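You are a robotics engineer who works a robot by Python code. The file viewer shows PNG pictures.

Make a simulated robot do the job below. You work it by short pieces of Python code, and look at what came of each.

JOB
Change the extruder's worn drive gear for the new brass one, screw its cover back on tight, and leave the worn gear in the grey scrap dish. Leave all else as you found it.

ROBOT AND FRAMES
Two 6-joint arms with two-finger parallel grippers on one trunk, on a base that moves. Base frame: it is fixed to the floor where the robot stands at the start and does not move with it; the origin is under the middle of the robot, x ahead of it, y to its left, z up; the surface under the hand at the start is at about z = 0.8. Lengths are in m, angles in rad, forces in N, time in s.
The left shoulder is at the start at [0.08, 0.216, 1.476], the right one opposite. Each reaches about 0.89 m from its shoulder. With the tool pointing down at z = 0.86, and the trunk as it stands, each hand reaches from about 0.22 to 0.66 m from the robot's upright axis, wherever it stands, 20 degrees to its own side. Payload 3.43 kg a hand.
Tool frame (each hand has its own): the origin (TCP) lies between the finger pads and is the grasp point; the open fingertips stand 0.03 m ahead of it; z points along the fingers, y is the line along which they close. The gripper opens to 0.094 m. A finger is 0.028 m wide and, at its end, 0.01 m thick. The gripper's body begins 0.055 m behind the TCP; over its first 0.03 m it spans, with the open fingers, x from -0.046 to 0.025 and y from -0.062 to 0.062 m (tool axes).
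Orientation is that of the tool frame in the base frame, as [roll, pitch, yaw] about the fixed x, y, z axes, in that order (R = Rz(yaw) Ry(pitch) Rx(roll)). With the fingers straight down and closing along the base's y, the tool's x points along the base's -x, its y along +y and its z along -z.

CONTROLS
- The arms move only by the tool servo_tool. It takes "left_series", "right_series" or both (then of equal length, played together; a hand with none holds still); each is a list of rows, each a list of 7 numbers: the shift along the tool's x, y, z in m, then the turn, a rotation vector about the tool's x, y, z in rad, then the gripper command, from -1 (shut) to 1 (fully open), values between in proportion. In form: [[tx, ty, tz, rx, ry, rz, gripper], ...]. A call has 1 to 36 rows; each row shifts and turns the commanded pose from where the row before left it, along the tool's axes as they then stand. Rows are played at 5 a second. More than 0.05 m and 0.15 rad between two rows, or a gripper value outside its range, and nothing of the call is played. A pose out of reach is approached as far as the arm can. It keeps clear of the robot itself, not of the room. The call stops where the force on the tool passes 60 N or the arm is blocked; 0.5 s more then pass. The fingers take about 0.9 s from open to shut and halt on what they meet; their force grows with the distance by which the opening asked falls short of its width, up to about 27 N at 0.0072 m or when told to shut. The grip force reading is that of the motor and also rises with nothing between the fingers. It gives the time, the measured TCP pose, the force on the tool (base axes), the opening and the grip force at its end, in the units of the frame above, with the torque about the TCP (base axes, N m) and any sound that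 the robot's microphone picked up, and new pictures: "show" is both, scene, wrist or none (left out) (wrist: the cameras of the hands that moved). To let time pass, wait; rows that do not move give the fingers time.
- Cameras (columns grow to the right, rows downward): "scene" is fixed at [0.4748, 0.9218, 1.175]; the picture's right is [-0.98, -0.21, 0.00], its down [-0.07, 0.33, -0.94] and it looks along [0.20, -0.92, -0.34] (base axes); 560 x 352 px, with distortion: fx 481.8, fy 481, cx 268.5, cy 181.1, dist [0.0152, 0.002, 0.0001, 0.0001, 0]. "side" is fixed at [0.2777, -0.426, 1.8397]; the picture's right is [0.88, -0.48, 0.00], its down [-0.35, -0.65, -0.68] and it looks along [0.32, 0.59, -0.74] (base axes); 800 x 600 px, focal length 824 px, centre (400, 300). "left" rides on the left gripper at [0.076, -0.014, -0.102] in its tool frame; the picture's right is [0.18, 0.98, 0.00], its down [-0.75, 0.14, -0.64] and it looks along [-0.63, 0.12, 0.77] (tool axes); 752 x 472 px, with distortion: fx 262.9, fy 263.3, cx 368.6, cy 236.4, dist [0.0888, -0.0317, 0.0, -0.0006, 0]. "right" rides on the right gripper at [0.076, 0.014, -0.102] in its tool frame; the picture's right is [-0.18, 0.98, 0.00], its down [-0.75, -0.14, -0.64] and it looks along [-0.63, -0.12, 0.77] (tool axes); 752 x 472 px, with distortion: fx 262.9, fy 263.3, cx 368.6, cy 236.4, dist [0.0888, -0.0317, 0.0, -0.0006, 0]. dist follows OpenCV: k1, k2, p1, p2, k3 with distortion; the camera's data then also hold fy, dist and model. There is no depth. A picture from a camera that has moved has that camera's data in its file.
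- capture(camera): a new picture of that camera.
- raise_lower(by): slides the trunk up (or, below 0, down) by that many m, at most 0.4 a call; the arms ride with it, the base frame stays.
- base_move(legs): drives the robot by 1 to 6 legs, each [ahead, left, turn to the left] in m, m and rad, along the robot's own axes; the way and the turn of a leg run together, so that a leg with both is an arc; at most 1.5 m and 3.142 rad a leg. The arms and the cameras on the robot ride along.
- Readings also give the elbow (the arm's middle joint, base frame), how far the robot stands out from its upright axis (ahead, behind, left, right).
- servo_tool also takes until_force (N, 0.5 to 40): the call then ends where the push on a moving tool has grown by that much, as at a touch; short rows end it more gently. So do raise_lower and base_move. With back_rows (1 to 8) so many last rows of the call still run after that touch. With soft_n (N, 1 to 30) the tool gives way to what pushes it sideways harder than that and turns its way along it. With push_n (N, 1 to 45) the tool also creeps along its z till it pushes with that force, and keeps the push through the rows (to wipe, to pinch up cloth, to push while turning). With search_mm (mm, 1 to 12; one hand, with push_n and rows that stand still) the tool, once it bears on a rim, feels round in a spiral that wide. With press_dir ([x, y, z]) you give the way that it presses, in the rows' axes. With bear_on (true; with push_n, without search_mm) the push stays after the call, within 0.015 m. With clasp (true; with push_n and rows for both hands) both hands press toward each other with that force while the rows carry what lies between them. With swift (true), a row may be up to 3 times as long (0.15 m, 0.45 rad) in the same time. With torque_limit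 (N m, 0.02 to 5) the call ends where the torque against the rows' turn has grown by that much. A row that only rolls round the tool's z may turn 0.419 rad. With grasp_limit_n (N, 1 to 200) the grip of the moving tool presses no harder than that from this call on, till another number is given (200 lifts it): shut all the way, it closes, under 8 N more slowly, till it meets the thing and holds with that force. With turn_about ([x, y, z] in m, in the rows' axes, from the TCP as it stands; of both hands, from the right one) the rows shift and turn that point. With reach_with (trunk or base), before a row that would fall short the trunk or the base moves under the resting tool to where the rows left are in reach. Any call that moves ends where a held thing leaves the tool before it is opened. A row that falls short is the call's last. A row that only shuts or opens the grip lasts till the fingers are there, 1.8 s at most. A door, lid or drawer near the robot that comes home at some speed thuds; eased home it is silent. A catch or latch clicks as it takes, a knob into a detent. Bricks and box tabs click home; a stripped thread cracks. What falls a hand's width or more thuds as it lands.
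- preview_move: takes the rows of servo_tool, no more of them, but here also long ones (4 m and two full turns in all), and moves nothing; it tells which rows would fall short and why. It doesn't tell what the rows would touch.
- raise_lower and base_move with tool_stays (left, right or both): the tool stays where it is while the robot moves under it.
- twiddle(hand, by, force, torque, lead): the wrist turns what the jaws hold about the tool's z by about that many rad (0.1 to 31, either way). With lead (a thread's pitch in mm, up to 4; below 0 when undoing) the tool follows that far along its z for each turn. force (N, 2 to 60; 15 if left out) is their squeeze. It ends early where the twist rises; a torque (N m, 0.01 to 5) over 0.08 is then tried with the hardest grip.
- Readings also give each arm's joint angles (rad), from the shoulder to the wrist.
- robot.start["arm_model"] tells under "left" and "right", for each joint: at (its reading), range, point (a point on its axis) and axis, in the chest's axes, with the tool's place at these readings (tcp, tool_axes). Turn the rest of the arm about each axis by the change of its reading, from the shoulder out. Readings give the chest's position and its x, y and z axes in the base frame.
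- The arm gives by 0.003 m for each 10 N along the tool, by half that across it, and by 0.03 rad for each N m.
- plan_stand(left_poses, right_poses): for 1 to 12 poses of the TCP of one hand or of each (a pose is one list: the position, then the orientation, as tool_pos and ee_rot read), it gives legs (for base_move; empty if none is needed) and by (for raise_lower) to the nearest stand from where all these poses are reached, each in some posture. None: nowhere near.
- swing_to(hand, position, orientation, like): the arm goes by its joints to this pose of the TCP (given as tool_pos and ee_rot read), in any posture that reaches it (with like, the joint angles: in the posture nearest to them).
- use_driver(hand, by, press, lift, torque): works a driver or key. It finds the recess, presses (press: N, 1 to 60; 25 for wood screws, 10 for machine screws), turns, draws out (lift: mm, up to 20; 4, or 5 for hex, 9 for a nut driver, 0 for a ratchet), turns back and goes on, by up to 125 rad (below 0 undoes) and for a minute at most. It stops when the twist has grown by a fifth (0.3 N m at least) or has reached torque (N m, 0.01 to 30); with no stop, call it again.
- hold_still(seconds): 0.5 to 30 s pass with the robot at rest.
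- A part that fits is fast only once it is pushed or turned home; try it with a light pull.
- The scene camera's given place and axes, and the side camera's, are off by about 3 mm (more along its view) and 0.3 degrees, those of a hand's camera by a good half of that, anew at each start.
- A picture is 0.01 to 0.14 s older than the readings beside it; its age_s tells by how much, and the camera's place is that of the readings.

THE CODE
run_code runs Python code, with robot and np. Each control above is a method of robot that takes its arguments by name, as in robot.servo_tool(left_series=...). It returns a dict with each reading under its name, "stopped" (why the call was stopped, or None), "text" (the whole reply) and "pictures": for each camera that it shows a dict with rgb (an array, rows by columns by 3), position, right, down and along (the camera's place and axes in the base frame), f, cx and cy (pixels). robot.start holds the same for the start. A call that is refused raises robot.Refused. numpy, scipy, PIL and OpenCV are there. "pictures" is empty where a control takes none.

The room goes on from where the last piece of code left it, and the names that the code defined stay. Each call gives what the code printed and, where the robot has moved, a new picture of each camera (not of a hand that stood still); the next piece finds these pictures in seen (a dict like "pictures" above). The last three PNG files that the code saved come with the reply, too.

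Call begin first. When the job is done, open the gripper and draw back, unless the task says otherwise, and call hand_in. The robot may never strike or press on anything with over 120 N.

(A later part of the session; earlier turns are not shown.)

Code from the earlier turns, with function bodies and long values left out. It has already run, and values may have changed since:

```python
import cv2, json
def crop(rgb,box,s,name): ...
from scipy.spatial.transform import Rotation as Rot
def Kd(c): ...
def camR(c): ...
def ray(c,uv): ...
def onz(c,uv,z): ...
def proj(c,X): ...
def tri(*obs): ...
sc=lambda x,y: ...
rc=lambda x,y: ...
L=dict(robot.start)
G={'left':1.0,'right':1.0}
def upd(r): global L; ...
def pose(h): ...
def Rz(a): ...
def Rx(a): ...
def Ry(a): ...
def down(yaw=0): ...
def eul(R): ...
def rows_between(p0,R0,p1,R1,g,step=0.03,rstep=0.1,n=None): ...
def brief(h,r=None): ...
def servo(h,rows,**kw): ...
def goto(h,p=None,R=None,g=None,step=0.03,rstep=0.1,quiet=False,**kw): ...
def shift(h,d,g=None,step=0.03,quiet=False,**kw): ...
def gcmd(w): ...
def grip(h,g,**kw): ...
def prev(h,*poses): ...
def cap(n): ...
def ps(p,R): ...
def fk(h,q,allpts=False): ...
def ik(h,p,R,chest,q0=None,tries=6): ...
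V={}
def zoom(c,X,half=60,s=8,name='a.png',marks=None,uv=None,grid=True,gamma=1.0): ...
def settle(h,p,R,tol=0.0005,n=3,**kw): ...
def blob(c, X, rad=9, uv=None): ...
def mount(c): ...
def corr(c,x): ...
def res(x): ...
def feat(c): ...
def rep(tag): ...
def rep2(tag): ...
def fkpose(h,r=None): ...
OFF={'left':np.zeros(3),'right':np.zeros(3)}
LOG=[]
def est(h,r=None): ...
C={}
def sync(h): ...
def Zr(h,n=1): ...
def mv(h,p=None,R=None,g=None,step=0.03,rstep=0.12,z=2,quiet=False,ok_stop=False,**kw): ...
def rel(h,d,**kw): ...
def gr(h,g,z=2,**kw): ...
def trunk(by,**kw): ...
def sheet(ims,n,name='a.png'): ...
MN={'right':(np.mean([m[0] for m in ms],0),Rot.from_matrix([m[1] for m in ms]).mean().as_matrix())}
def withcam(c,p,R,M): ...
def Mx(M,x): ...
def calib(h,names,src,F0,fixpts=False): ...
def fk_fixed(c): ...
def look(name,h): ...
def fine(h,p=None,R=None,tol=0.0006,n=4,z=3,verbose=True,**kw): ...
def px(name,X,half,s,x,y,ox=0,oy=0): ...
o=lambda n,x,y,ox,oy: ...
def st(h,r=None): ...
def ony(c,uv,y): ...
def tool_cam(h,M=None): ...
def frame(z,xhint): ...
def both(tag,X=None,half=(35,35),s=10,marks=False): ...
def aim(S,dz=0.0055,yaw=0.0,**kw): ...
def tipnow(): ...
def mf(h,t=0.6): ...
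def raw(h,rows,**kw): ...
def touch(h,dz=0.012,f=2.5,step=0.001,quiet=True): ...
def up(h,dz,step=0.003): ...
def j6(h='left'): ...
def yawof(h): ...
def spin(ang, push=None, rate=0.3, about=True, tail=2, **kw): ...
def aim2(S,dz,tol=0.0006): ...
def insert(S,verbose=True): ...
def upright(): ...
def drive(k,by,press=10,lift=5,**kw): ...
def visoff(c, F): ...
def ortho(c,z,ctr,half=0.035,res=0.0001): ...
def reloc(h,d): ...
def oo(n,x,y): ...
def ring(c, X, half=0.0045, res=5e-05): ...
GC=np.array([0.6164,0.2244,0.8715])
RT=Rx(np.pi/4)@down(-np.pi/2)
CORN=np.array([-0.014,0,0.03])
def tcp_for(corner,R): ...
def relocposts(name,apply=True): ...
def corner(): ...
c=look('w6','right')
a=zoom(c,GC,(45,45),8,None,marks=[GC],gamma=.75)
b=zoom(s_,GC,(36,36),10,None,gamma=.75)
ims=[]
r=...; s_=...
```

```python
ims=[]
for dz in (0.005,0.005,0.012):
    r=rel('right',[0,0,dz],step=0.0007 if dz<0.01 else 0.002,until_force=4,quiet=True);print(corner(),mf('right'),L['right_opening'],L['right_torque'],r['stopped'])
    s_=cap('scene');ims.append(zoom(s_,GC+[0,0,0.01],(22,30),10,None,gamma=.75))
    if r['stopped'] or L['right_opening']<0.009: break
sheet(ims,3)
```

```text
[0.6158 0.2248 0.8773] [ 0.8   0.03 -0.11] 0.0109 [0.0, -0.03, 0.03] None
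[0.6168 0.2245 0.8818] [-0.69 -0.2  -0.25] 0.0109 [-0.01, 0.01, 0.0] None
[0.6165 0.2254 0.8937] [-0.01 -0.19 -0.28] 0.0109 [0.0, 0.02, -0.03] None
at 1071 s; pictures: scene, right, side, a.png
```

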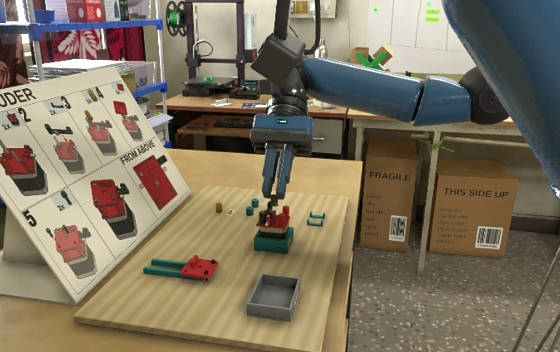

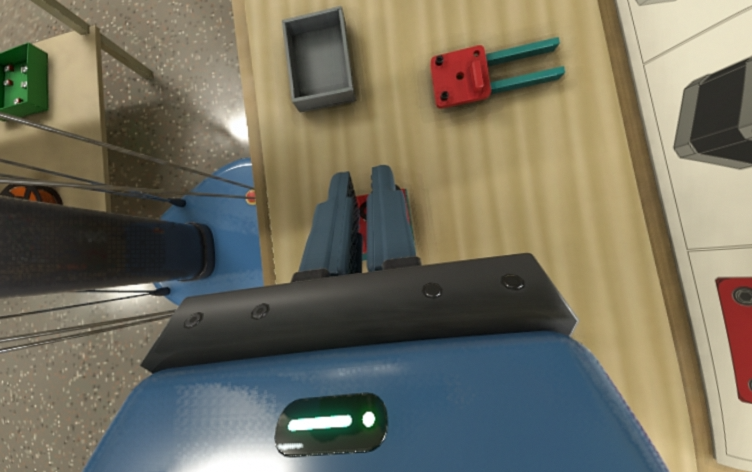

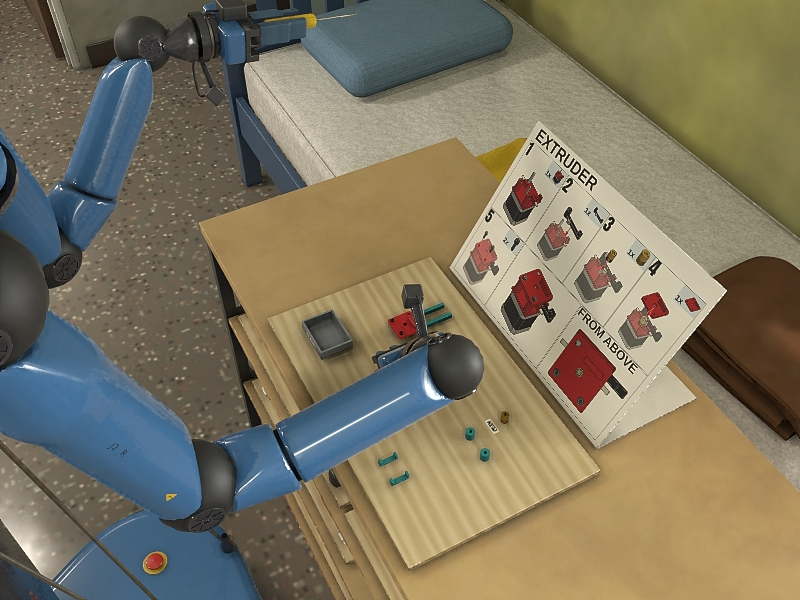

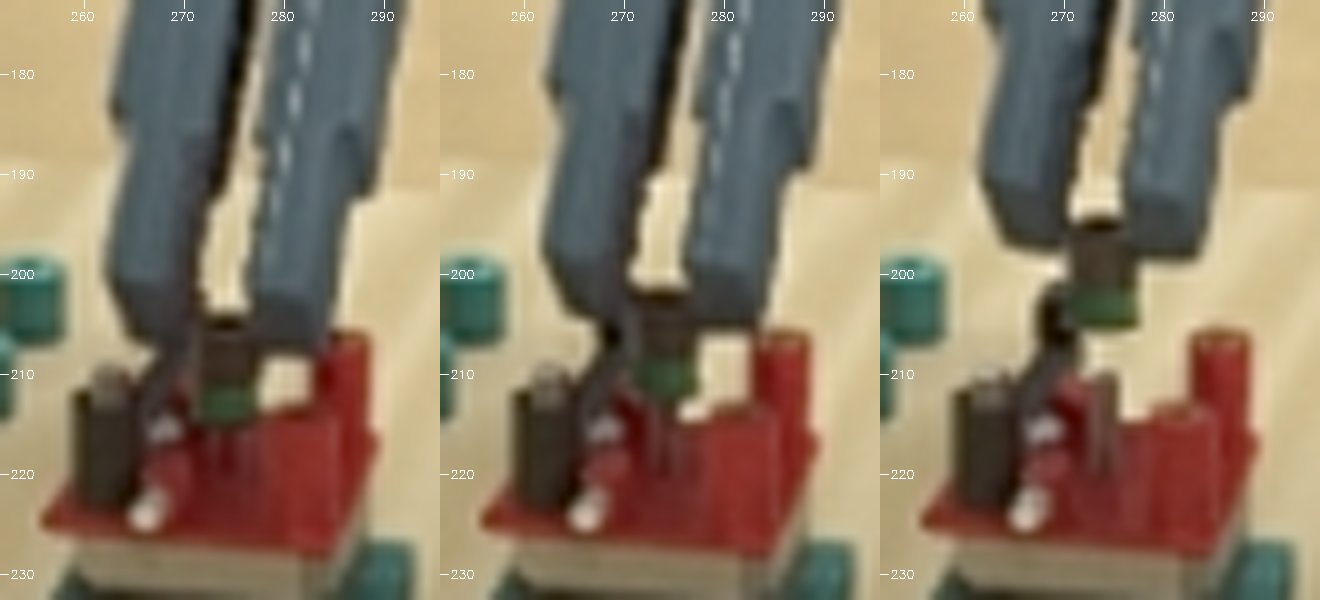

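```python
DISH=np.array([0.583,0.384,0.813])
mv('right',tcp_for([0.6165,0.2254,0.905],RT),RT,quiet=True,step=0.01)
mv('right',tcp_for([DISH[0],DISH[1],0.90],RT),RT,step=0.015)
mv('right',tcp_for([DISH[0],DISH[1],0.848],RT),RT,step=0.01,z=3)
c=look('dd','right');zoom(c,DISH,(80,80),5,'a.png',marks=[DISH])
```

```text
right t 1074.4 p [0.581 0.373 0.931] cmd-p [ 2.  -0.3  0.1] rot [-3.139 -0.788  1.575] F [-0.9, 0.0, -0.1] T [0.02, -0.03, 0.0] open 0.0109 gf 27.4 stop None
   > right_mean force: [0.16, -0.19, -0.16]
right t 1076.3 p [0.583  0.3724 0.8798] cmd-p [ 0.   0.3 -0.7] rot [ 3.141 -0.788  1.577] F [0.7, -0.1, -0.1] T [0.03, -0.01, -0.03] open 0.0109 gf 27.4 stop None
   > right_mean force: [-0.21, 0.03, -0.19]
a.png origin 295 140 scale 5
at 1076 s; pictures: scene, right, side, a.png
```

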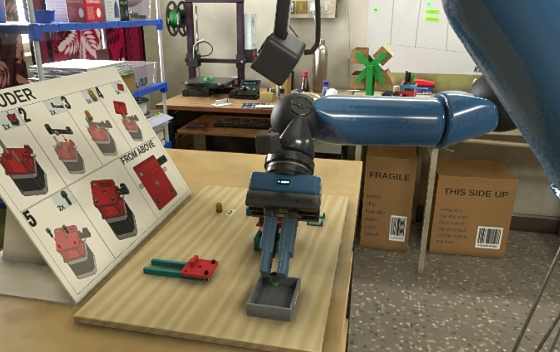

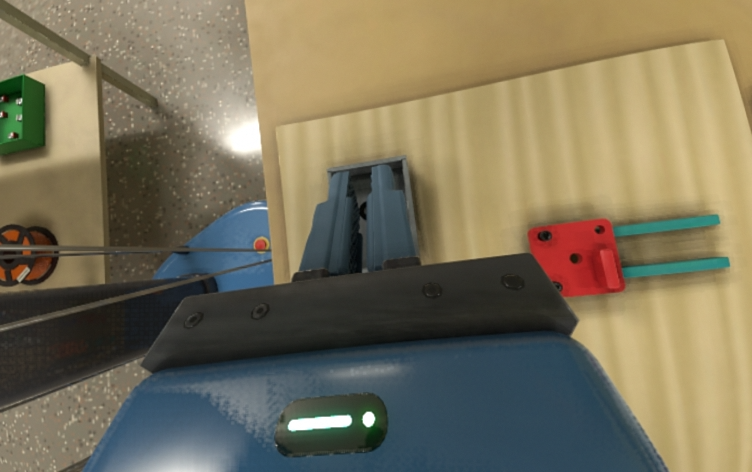

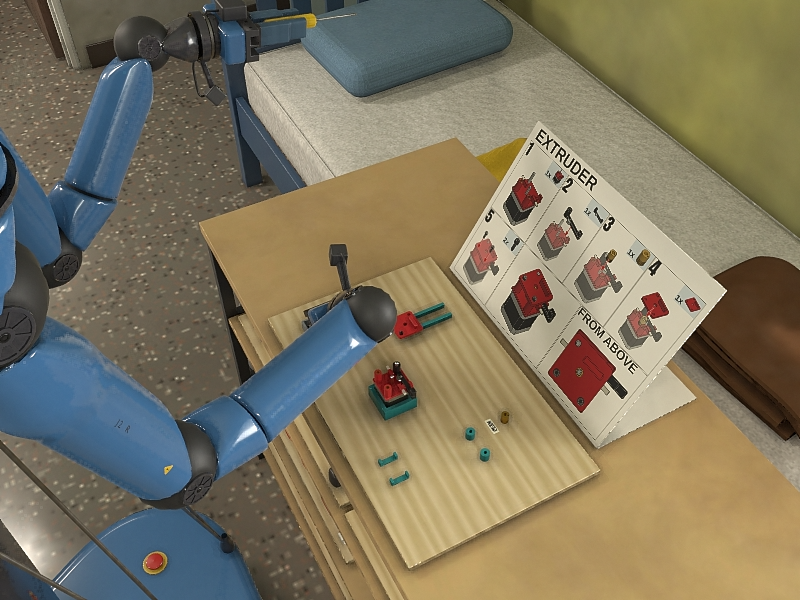

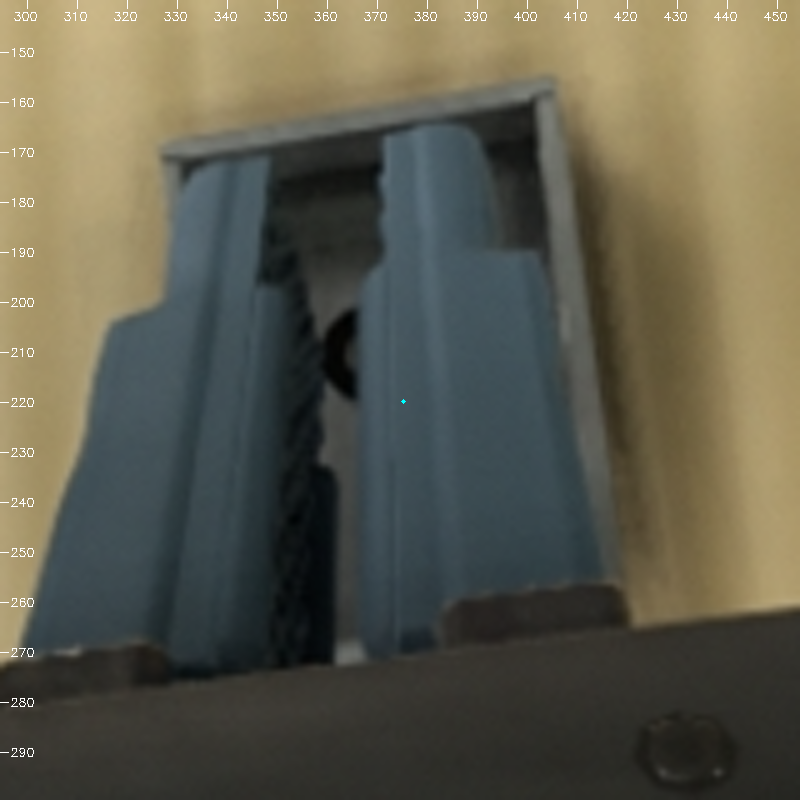

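```python
r=touch('right',0.03,f=2.0,step=0.0015);print(corner(),mf('right'),r['stopped'])
if r['stopped'] and corner()[2]<0.83:
    gr('right',gcmd(0.019),z=4)
    up('right',0.05,step=0.008)
    gr('right',gcmd(0.06),z=3)
c=look('dd2','right');zoom(c,DISH,(60,60),7,'a.png',gamma=.75)
```

```text
[0.5833 0.3843 0.8265] [-0.39  0.02  1.02] stopped in row 17 (right hand): the force on the tool changed by as much as was asked; the commanded pose now lies on the row's line, as far along as the tool got
right t 1082.3 p [0.5829 0.3727 0.8573] cmd-p [0.4 0.2 0.2] rot [ 3.141 -0.788  1.577] F [-0.2, -0.1, -0.1] T [0.02, -0.01, 0.03] open 0.0189 gf 0.1 stop None
   > right_mean force: [-0.05, 0.02, 0.11]
right t 1085.8 p [0.5831 0.3757 0.9083] cmd-p [-0.1 -0.1 -0.7] rot [-3.139 -0.788  1.576] F [0.8, 0.3, 0.3] T [-0.02, 0.03, 0.0] open 0.0599 gf 0.0 stop None
   > right_mean force: [-0.14, -0.14, 0.04]
a.png origin 319 169 scale 7
at 1086 s; pictures: scene, right, side, a.png
```

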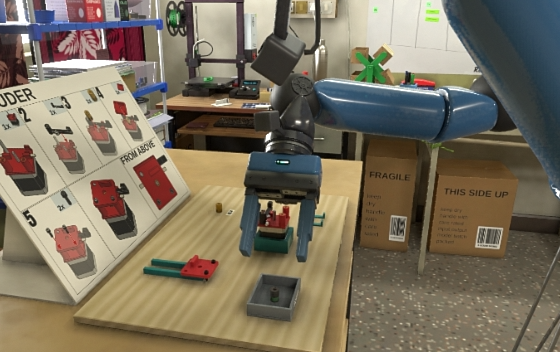

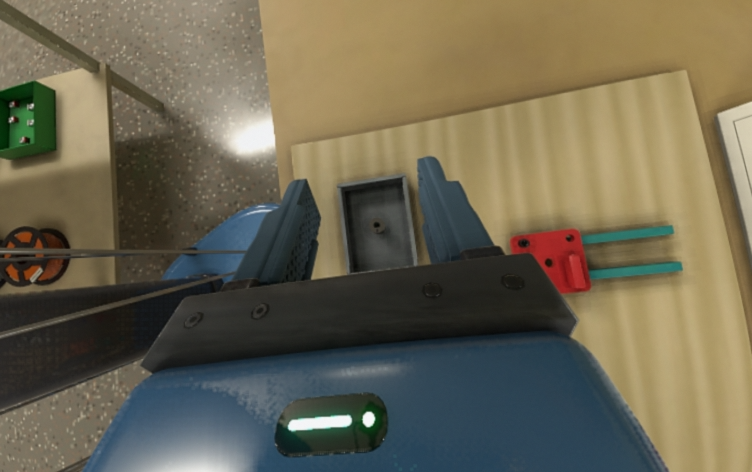

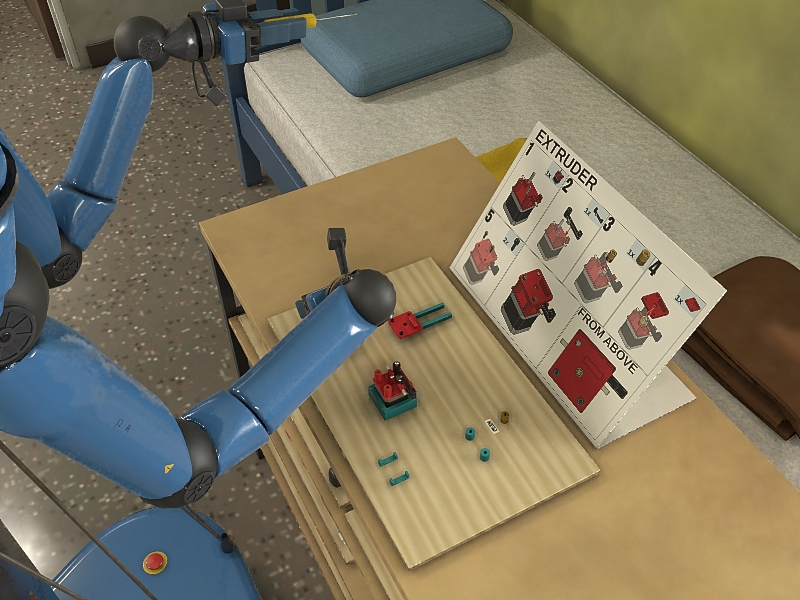

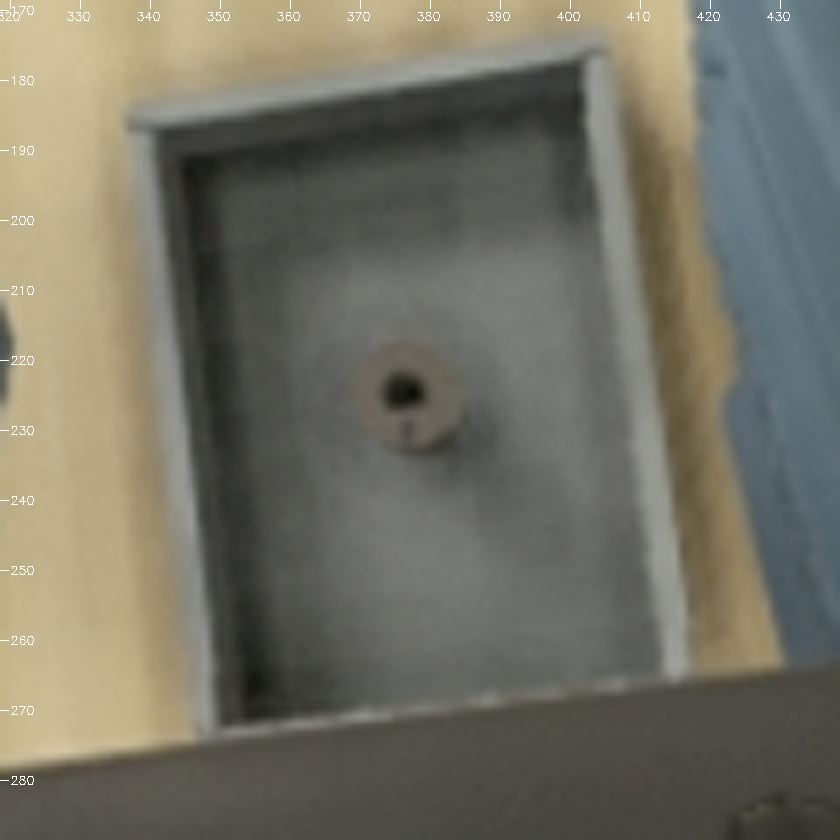

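```python
mv('right',[0.60,0.30,0.93],RT,quiet=True)
mv('right',[0.617,0.2,0.925],down(-np.pi/2),quiet=True)
ims=[];SH=[]
for i,(yw,off) in enumerate([(-np.pi/2,0.06),(-np.pi/2,0.0),(0,0.06),(0,0.0),(np.pi/2,0.06),(np.pi/2,0.0)]):
    p=GC+Rz(yw)@np.array([off,0,0]);p[2]=0.917
    mv('right',p,down(yw),quiet=True,z=4)
    d=relocposts('sh%d'%i,False);c=V['sh%d'%i];c['position']=c['position']-d
    ims.append(zoom(c,GC,(18,20),14,None,gamma=0.75,marks=[GC]))
sheet(ims[0::2]+ims[1::2],3)
```

```text
rings [([0.02, -1.72], 0.38), ([-0.23, -1.82], 0.28)]
rings [([0.02, -1.13], 0.3), ([-0.23, -1.18], 0.35)]
rings [([0.52, -1.28], 0.48), ([0.18, -1.38], 0.34)]
rings [([0.52, -1.08], 0.16), ([0.38, -1.28], 0.16)]
rings [([0.33, -1.03], 0.16), ([0.18, -0.92], 0.45)]
Traceback (most recent call last):
  File "code73", line 7, in <module>
    mv('right',p,down(yw),quiet=True,z=4)
    ~~^^^^^^^^^^^^^^^^^^^^^^^^^^^^^^^^^^^
  File "code13", line 32, in mv
    if not r['stopped'] and not kw and np.linalg.norm(est(h)[0]-p)>0.005: raise RuntimeError('fell short')
                                                                          ^^^^^^^^^^^^^^^^^^^^^^^^^^^^^^^^
RuntimeError: fell short
at 1102 s; pictures: scene, right, side
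```

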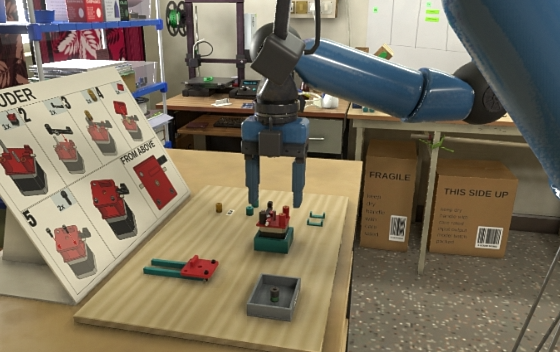

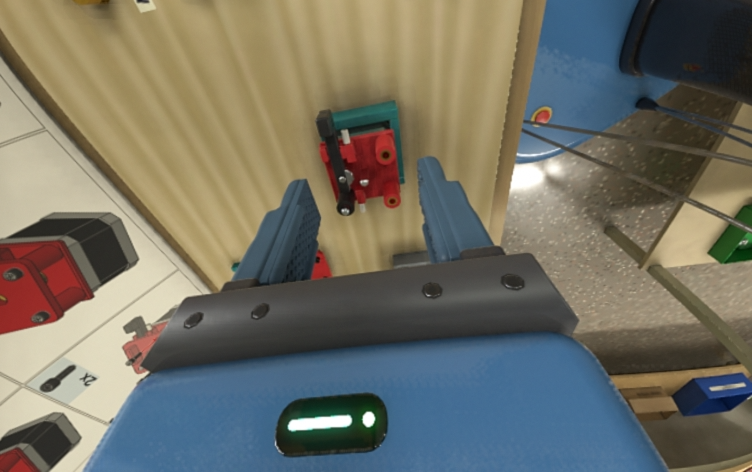

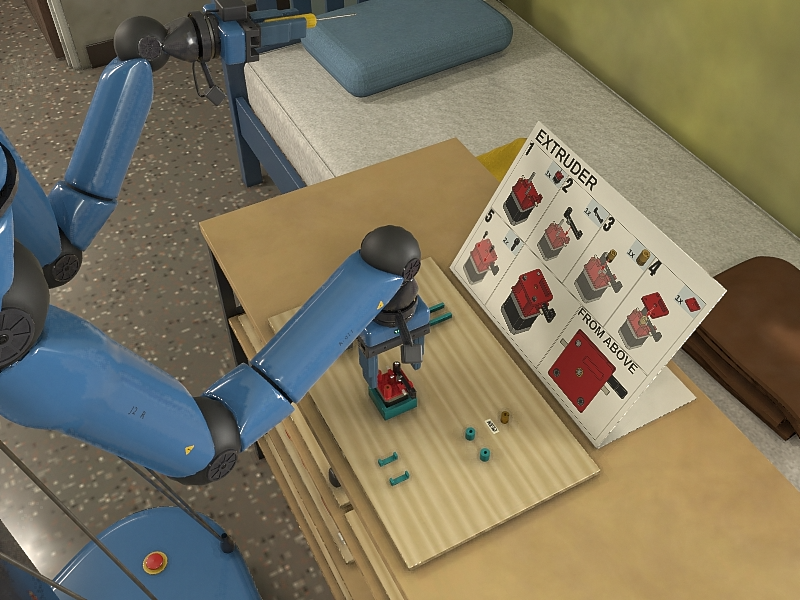

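```python
st('right');print(OFF, L['chest position'],L['right_joint angles'])
for x in LOG[-8:]: print((x[3][0]-x[2][0]-OFF['right'])*1000)
sync('right')
d=relocposts('sh5',False);c=V['sh5'];c['position']=c['position']-d
ims.append(zoom(c,GC,(18,20),14,None,gamma=0.75,marks=[GC]))
sheet(ims[0::2]+ims[1::2],3)
```

```text
right t 1101.7 p [0.6156 0.2203 0.914 ] cmd-p [0.8 4.1 3. ] rot [ 3.141 -0.005 -1.573] F [0.1, 0.1, 0.1] T [0.02, 0.02, -0.01] open 0.0599 gf 0.0 stop None
{'left': array([0., 0., 0.]), 'right': array([-0.0015, -0.0016,  0.    ])} [0.1129, 0.2976, 1.3929] [-0.321, 0.276, 0.0, 1.614, -0.005, -1.892, -1.25]
[ 2.7178  0.3174 -1.4608]
[ 1.4146  1.1139 -3.4051]
[ 1.2816  2.6683 -2.037 ]
[0.607  2.6854 0.2012]
[ 0.0479  2.0628 -1.0216]
[ 1.3514  1.6945 -2.5914]
[-1.4138  0.7808 -0.056 ]
[0.7629 4.063  2.9996]
rings [([0.68, 0.18], 0.03), ([0.33, 0.68], 0.03)]
at 1102 s; pictures: a.png
```

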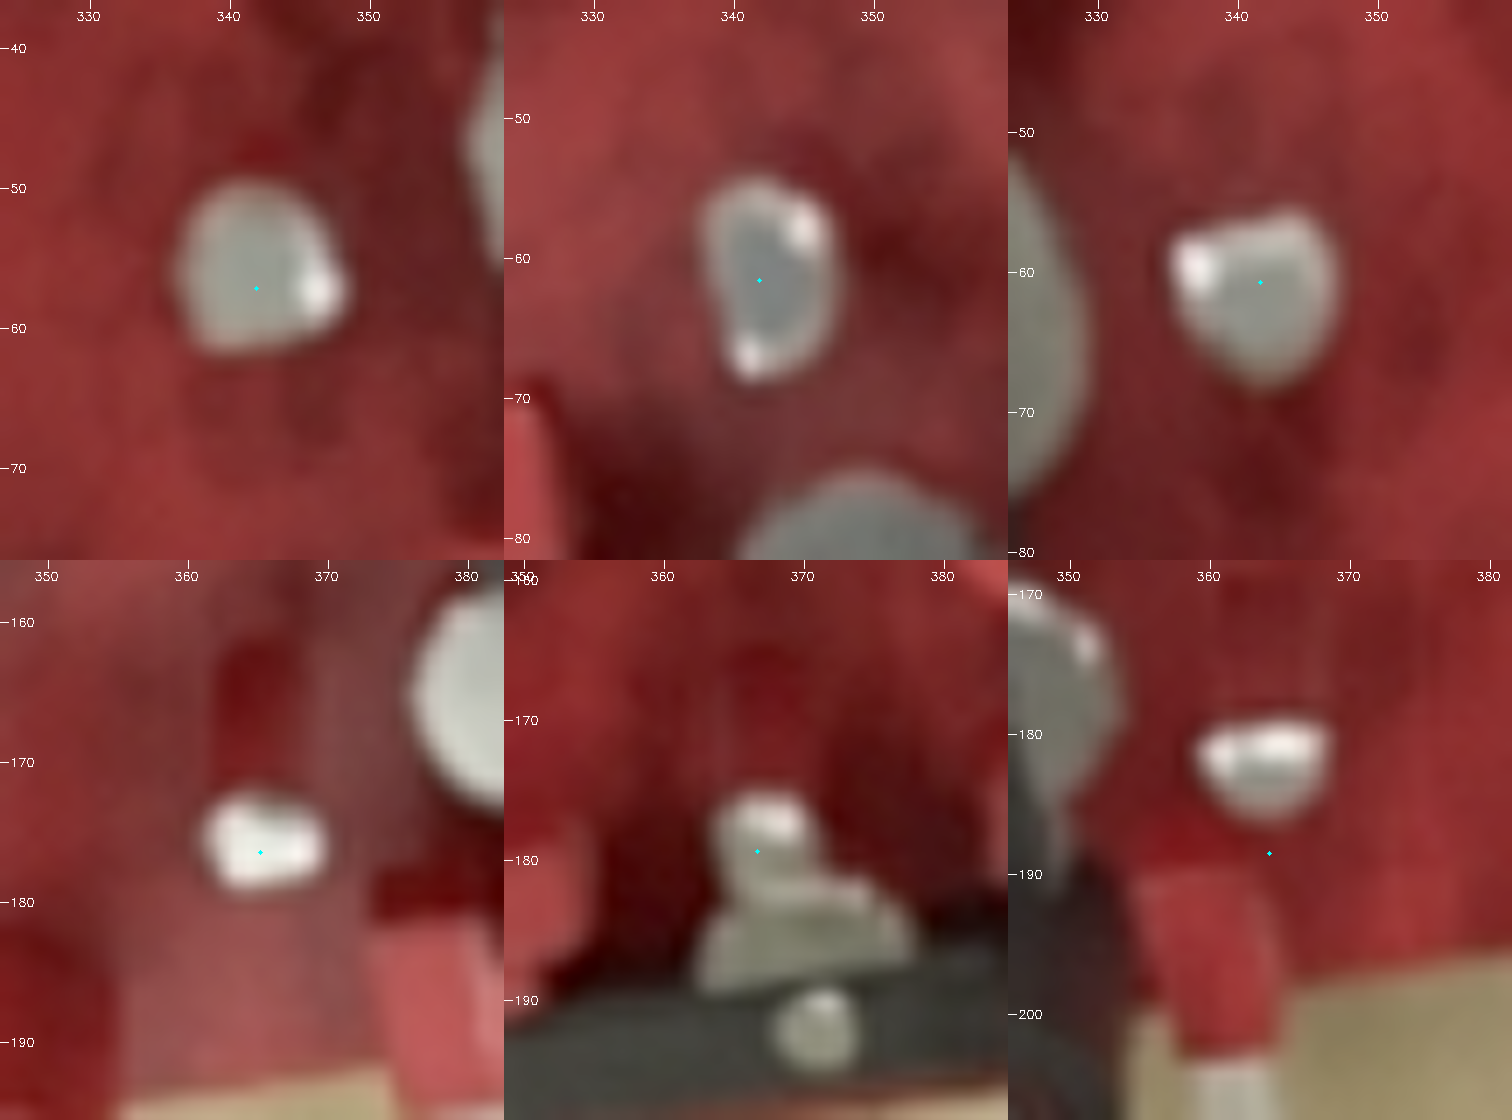

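```python
_look=look
def look(name,h,wait=True):
    if wait: upd(robot.hold_still(seconds=0.5))
    return _look(name,h)
upd(robot.hold_still(seconds=0.5));st('right');sync('right')
def mv(h,p=None,R=None,g=None,step=0.03,rstep=0.12,z=2,quiet=False,ok_stop=False,**kw):
    p0,R0=C[h]
    if g is not None: G[h]=g
    p=p0 if p is None else np.array(p,float);R=R0 if R is None else R
    r=servo(h,rows_between(p0,R0,p,R,G[h],step,rstep)+Zr(h,z),**kw)
    if r['stopped']: sync(h)
    else:
        C[h]=(p.copy(),R.copy())
        if np.linalg.norm(p-p0)>0.02 or Rot.from_matrix(R0.T@R).magnitude()>0.3: upd(robot.hold_still(seconds=0.6))
    if not quiet or r['stopped']: st(h,r)
    if r['stopped'] and not ok_stop and 'until_force' not in kw: raise RuntimeError('stopped: '+str(r['stopped']))
    if not r['stopped'] and not kw and np.linalg.norm(est(h)[0]-p)>0.006: raise RuntimeError('fell short')
    return r
mv('right',[0.64,0.18,0.925],down(0),quiet=True)
mv('right',[0.72,0.12,0.90],down(-0.84),quiet=True)
G0=np.array([0.7465,0.1135,0.827]);ims=[]
for i,(yw,off,z) in enumerate([(-0.84,0.05,0.868),(-0.84,0.0,0.868),(0.73,0.02,0.868),(-2.0,0.04,0.868)]):
    p=G0+Rz(yw)@np.array([off,0,0]);p[2]=z
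    if i==3: mv('right',R=down(-0.6),quiet=True)
    mv('right',p,down(yw),quiet=True,z=4)
    c=look('n%d'%i,'right');o=ortho(c,0.827,G0,0.012,0.00004);ims.append((255*(o/255.)**.7).astype(np.uint8))
sheet(ims,2)
```

```text
right t 1102.2 p [0.6157 0.2207 0.914 ] cmd-p [-0.1 -0.4  0. ] rot [ 3.141 -0.005 -1.573] F [0.2, 0.4, 0.7] T [0.03, -0.01, 0.02] open 0.0599 gf 0.1 stop None
at 1126 s; pictures: scene, right, side, a.png
```

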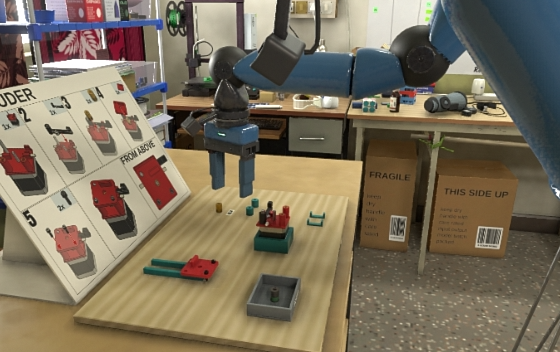

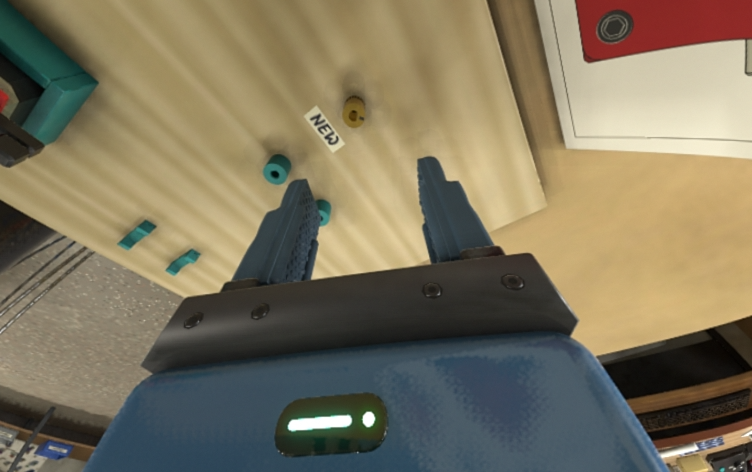

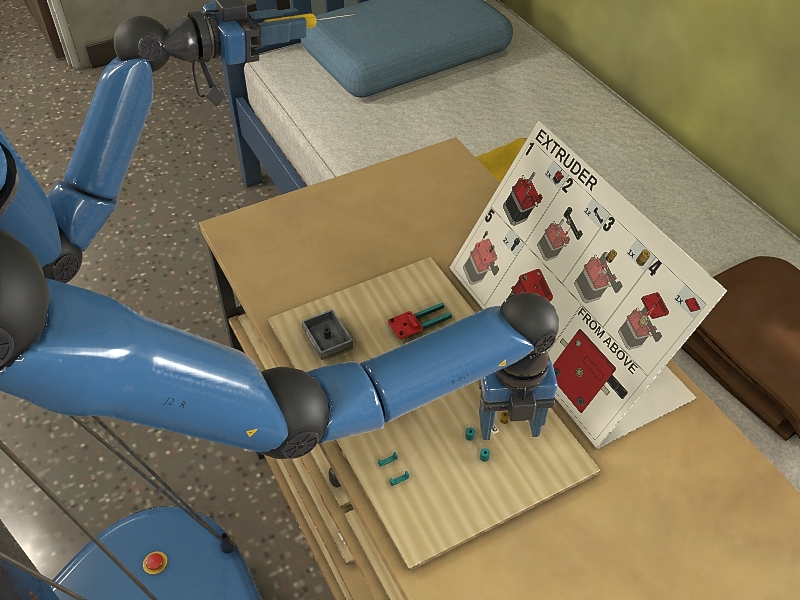

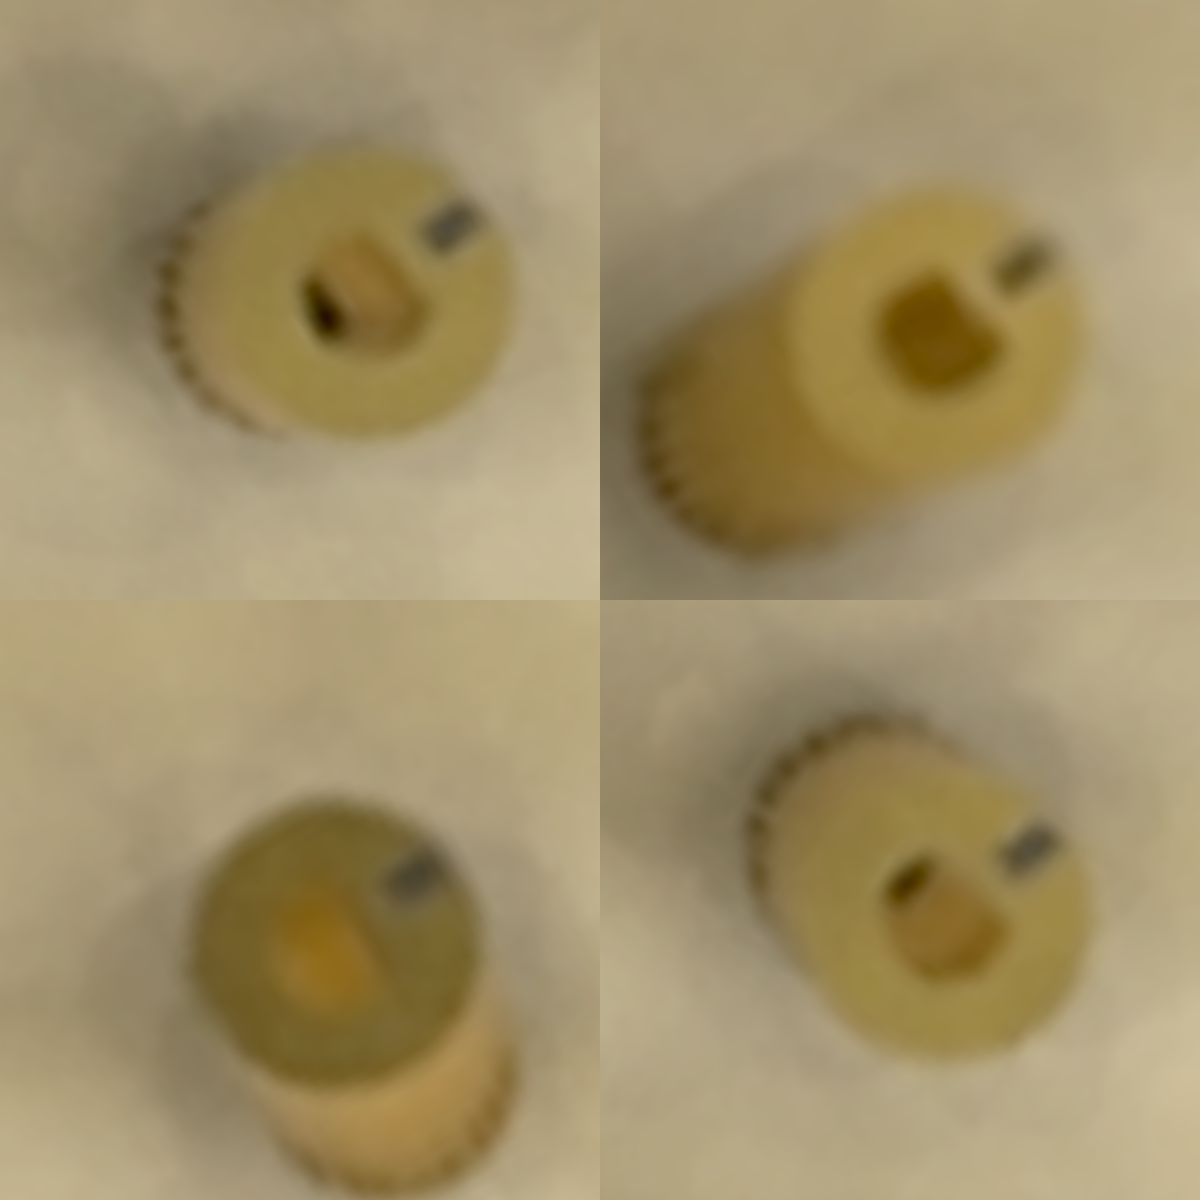

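```python
for n in ['sh3','sh4','sh5','n0','n1','n2','n3']:
    c=V[n];print(n,((c['pose'][0]-c['fk'][0])*1000).round(1),Rot.from_matrix(c['pose'][1]@c['fk'][1].T).as_rotvec(),c['L']['chest position'],c['L']['chest axes'][2],((np.array(c['raw']['position'])-(c['fk'][0]+c['fk'][1]@MN['right'][0]))*1000).round(1))
ctr=[(368,291,452,227),(937-600,331,1022-600,268),(335,941-600,416,876-600),(946-600,917-600,1030-600,850-600)]
obsG=[]
for i,(x,y,mx,my) in enumerate(ctr):
    X=G0+np.array([-(y-300)*4e-5,-(x-300)*4e-5,0]);print(X,np.degrees(np.arctan2(-(mx-x),-(my-y))))
    obsG.append((V['n%d'%i],proj(V['n%d'%i],X)))
print(tri(*obsG))
```

```text
sh3 [-0.2 -0.7 -1.6] [0.0009 0.0022 0.0003] [0.1124, 0.2996, 1.3948] [0.0003, 0.0001, 1.0] [-0.9 -0.1 -1.2]
sh4 [-0.1  0.4 -2.3] [-0.0014  0.0007 -0.0005] [0.1124, 0.2996, 1.3948] [0.0002, 0.0001, 1.0] [-1.9  0.9 -1.2]
sh5 [-0.3  1.7  0.3] [-0.0014 -0.0009 -0.0014] [0.1129, 0.2976, 1.3929] [0.0002, -0.0003, 1.0] [ 0.2  0.8 -0. ]
n0 [-0.7  0.8  0.4] [0.0016 0.0014 0.0014] [0.113, 0.2981, 1.3929] [0.0003, 0.0001, 1.0] [-0.9  0.5  0.2]
n1 [0.6 0.7 0.2] [0.0013 0.0012 0.001 ] [0.112, 0.2988, 1.3931] [0.0003, 0.0, 1.0] [0.4 2.  1.4]
n2 [ 1.  -0.8  0.8] [0.0008 0.0003 0.0002] [0.112, 0.2988, 1.3931] [0.0003, 0.0001, 1.0] [ 1.3 -0.4 -0.4]
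n3 [0.1 0.5 0.2] [-0.0004 -0.0011  0.0009] [0.112, 0.2988, 1.3931] [0.0003, 0.0001, 1.0] [ 0.1 -0.1 -0.5]
[0.7469 0.1108 0.827 ] -52.69605172201657
[0.7453 0.112  0.827 ] -53.455027677177455
[0.7449 0.1121 0.827 ] -51.25403274391647
[0.7458 0.1117 0.827 ] -51.42347043655657
(array([0.7458, 0.1115, 0.8262]), [1.38, 0.34, 0.97, 0.13])
at 1126 s; pictures: none, as the robot has not moved
```

```python
CH={'p':np.array(L['chest position']),'z':np.array(L['chest axes'][2]),'tr':L['trunk travel left (down, up)'][1]}
def freeze():
    CH.update(p=np.array(L['chest position']),z=np.array(L['chest axes'][2]),tr=L['trunk travel left (down, up)'][1])
def fkpose(h,r=None):
    r=L if r is None else r
    p,R=fk(h,r[h+'_joint angles']);A=np.array(r['chest axes'],float).T
    u,s_,vt=np.linalg.svd(A@R)
    c=CH['p']+(A[:,2]-CH['z'])*[1.4,1.4,0]
    dtr=CH['tr']-r['trunk travel left (down, up)'][1]
    if abs(dtr)>0.0015: c=c+[0,0,dtr]
    if np.linalg.norm(c-r['chest position'])>0.006: print('chest off',c,r['chest position'])
    return A@p+c,u@vt
GN=np.array([0.7458,0.1115,0.8265]);RG=down(np.radians(-51))
GT=np.array([0.005,0,0.024])   # gear's top centre in the tool frame
mv('right',GN-RG@GT+[0,0,0.02],RG,quiet=True)
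gr('right',gcmd(0.026),z=3)
fine('right',GN-RG@GT+[0,0,0.01],RG,tol=0.0005)
c=look('n4','right');o=ortho(c,GN[2],GN,0.012,0.00004);o=(255*(o/255.)**.7).astype(np.uint8);cv2.circle(o,(300,300),150,(0,255,255),1)
sheet([o,zoom(c,GN,(30,30),10,None,gamma=.7)],2)
```

```text
right t 1130.9 p [0.7491 0.1101 0.8735] cmd-p [-0.2 -2.5 -3. ] rot [ 3.14  -0.001  2.257] F [-0.2, 0.0, 0.7] T [-0.01, 0.0, -0.01] open 0.0259 gf 0.2 stop None
   > right_mean force: [-0.01, -0.02, -0.04]
right t 1135.4 p [0.7493 0.1078 0.8608] cmd-p [-0.3 -0.2 -0.3] rot [ 3.139 -0.001  2.249] F [1.2, 0.1, 0.6] T [-0.02, 0.01, -0.02] open 0.0259 gf 0.0 stop None
at 1136 s; pictures: scene, right, side, a.png
```

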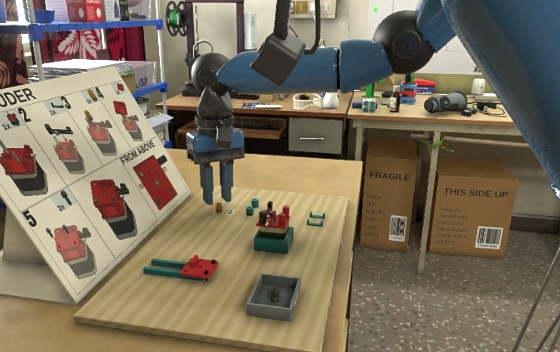

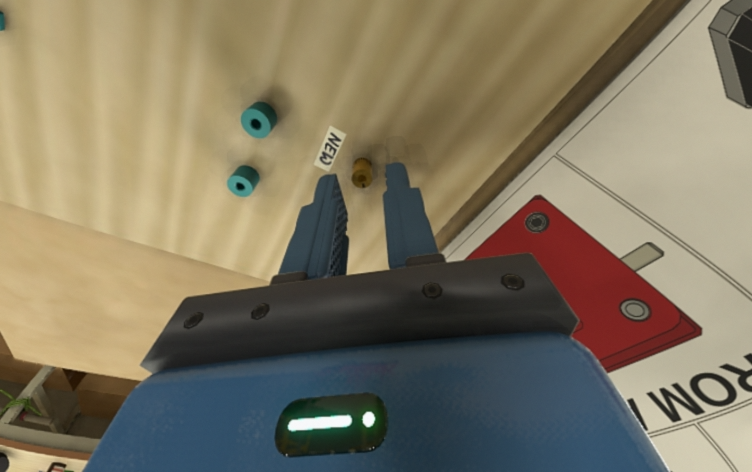

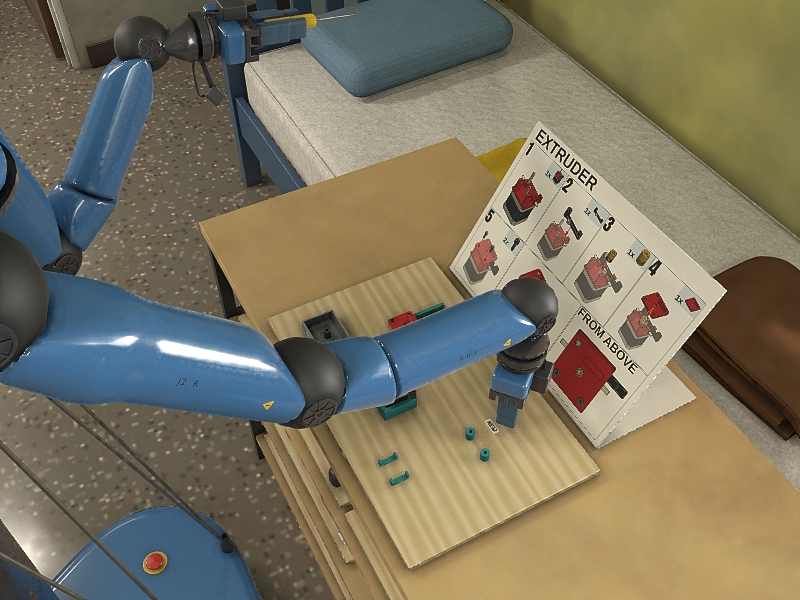

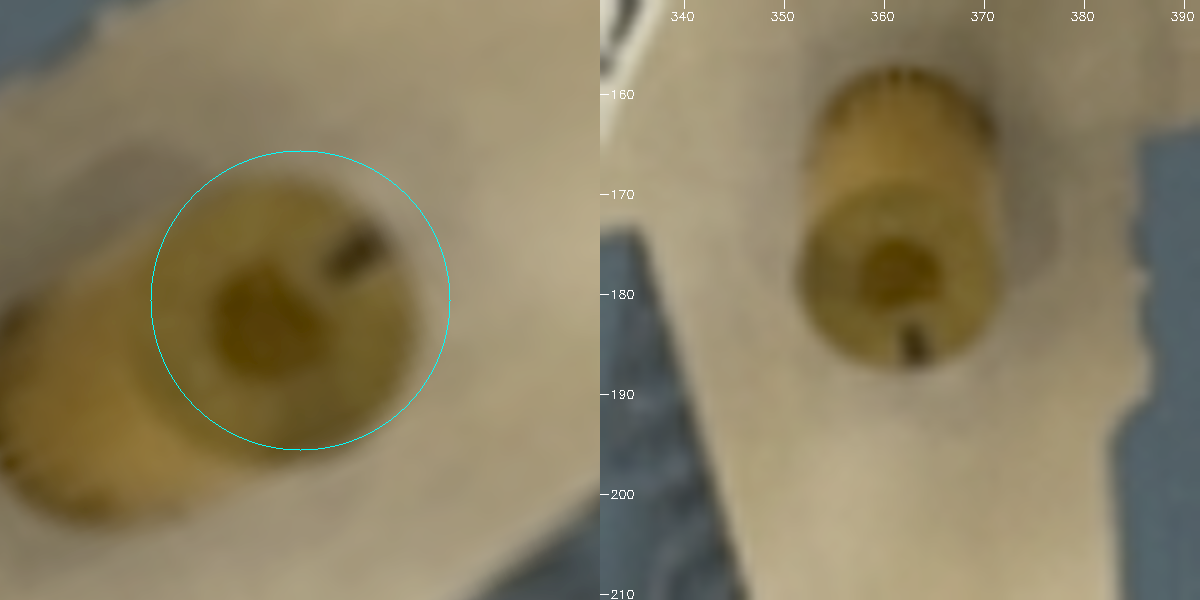

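```python
fine('right',GN-RG@GT,RG,tol=0.0005,step=0.003)
c=look('n5','right');a=zoom(c,GN,(30,30),10,None,gamma=.7)
gr('right',-1,grasp_limit_n=6,z=6)
gr('right',-1,grasp_limit_n=200,z=3)
GPICK=est('right');c=look('n6','right');b=zoom(c,None,(30,30),10,None,gamma=.7,uv=proj(V['n5'],GN))
up('right',0.02,step=0.004);st('right')
c=look('n7','right');d=zoom(c,None,(30,30),10,None,gamma=.7,uv=proj(V['n5'],GN))
sheet([a,b,d],3)
```

```text
right t 1138.3 p [0.7491 0.1079 0.8507] cmd-p [-0.2 -0.3 -0.2] rot [3.138 0.    2.247] F [-0.1, -0.1, -0.6] T [0.01, 0.03, -0.01] open 0.0259 gf 0.0 stop None
right t 1142.2 p [0.7494 0.1079 0.8498] cmd-p [-0.4 -0.3  0.7] rot [ 3.14  -0.001  2.247] F [-0.6, -0.5, -0.5] T [0.0, 0.0, -0.03] open 0.0112 gf 10.6 stop None
   > right_mean force: [-0.03, 0.04, -0.22]
right t 1143.1 p [0.7489 0.1079 0.8502] cmd-p [ 0.1 -0.2  0.3] rot [ 3.14  -0.002  2.247] F [0.3, -0.4, -0.2] T [0.01, -0.02, 0.0] open 0.0111 gf 26.8 stop None
   > right_mean force: [-0.36, 0.09, -0.08]
right t 1145.3 p [0.7482 0.1077 0.8703] cmd-p [0. 0. 0.] rot [-3.141 -0.003  2.247] F [-0.2, 0.7, -0.2] T [0.01, 0.02, -0.04] open 0.0111 gf 27.2 stop None
at 1146 s; pictures: scene, right, side, a.png
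```

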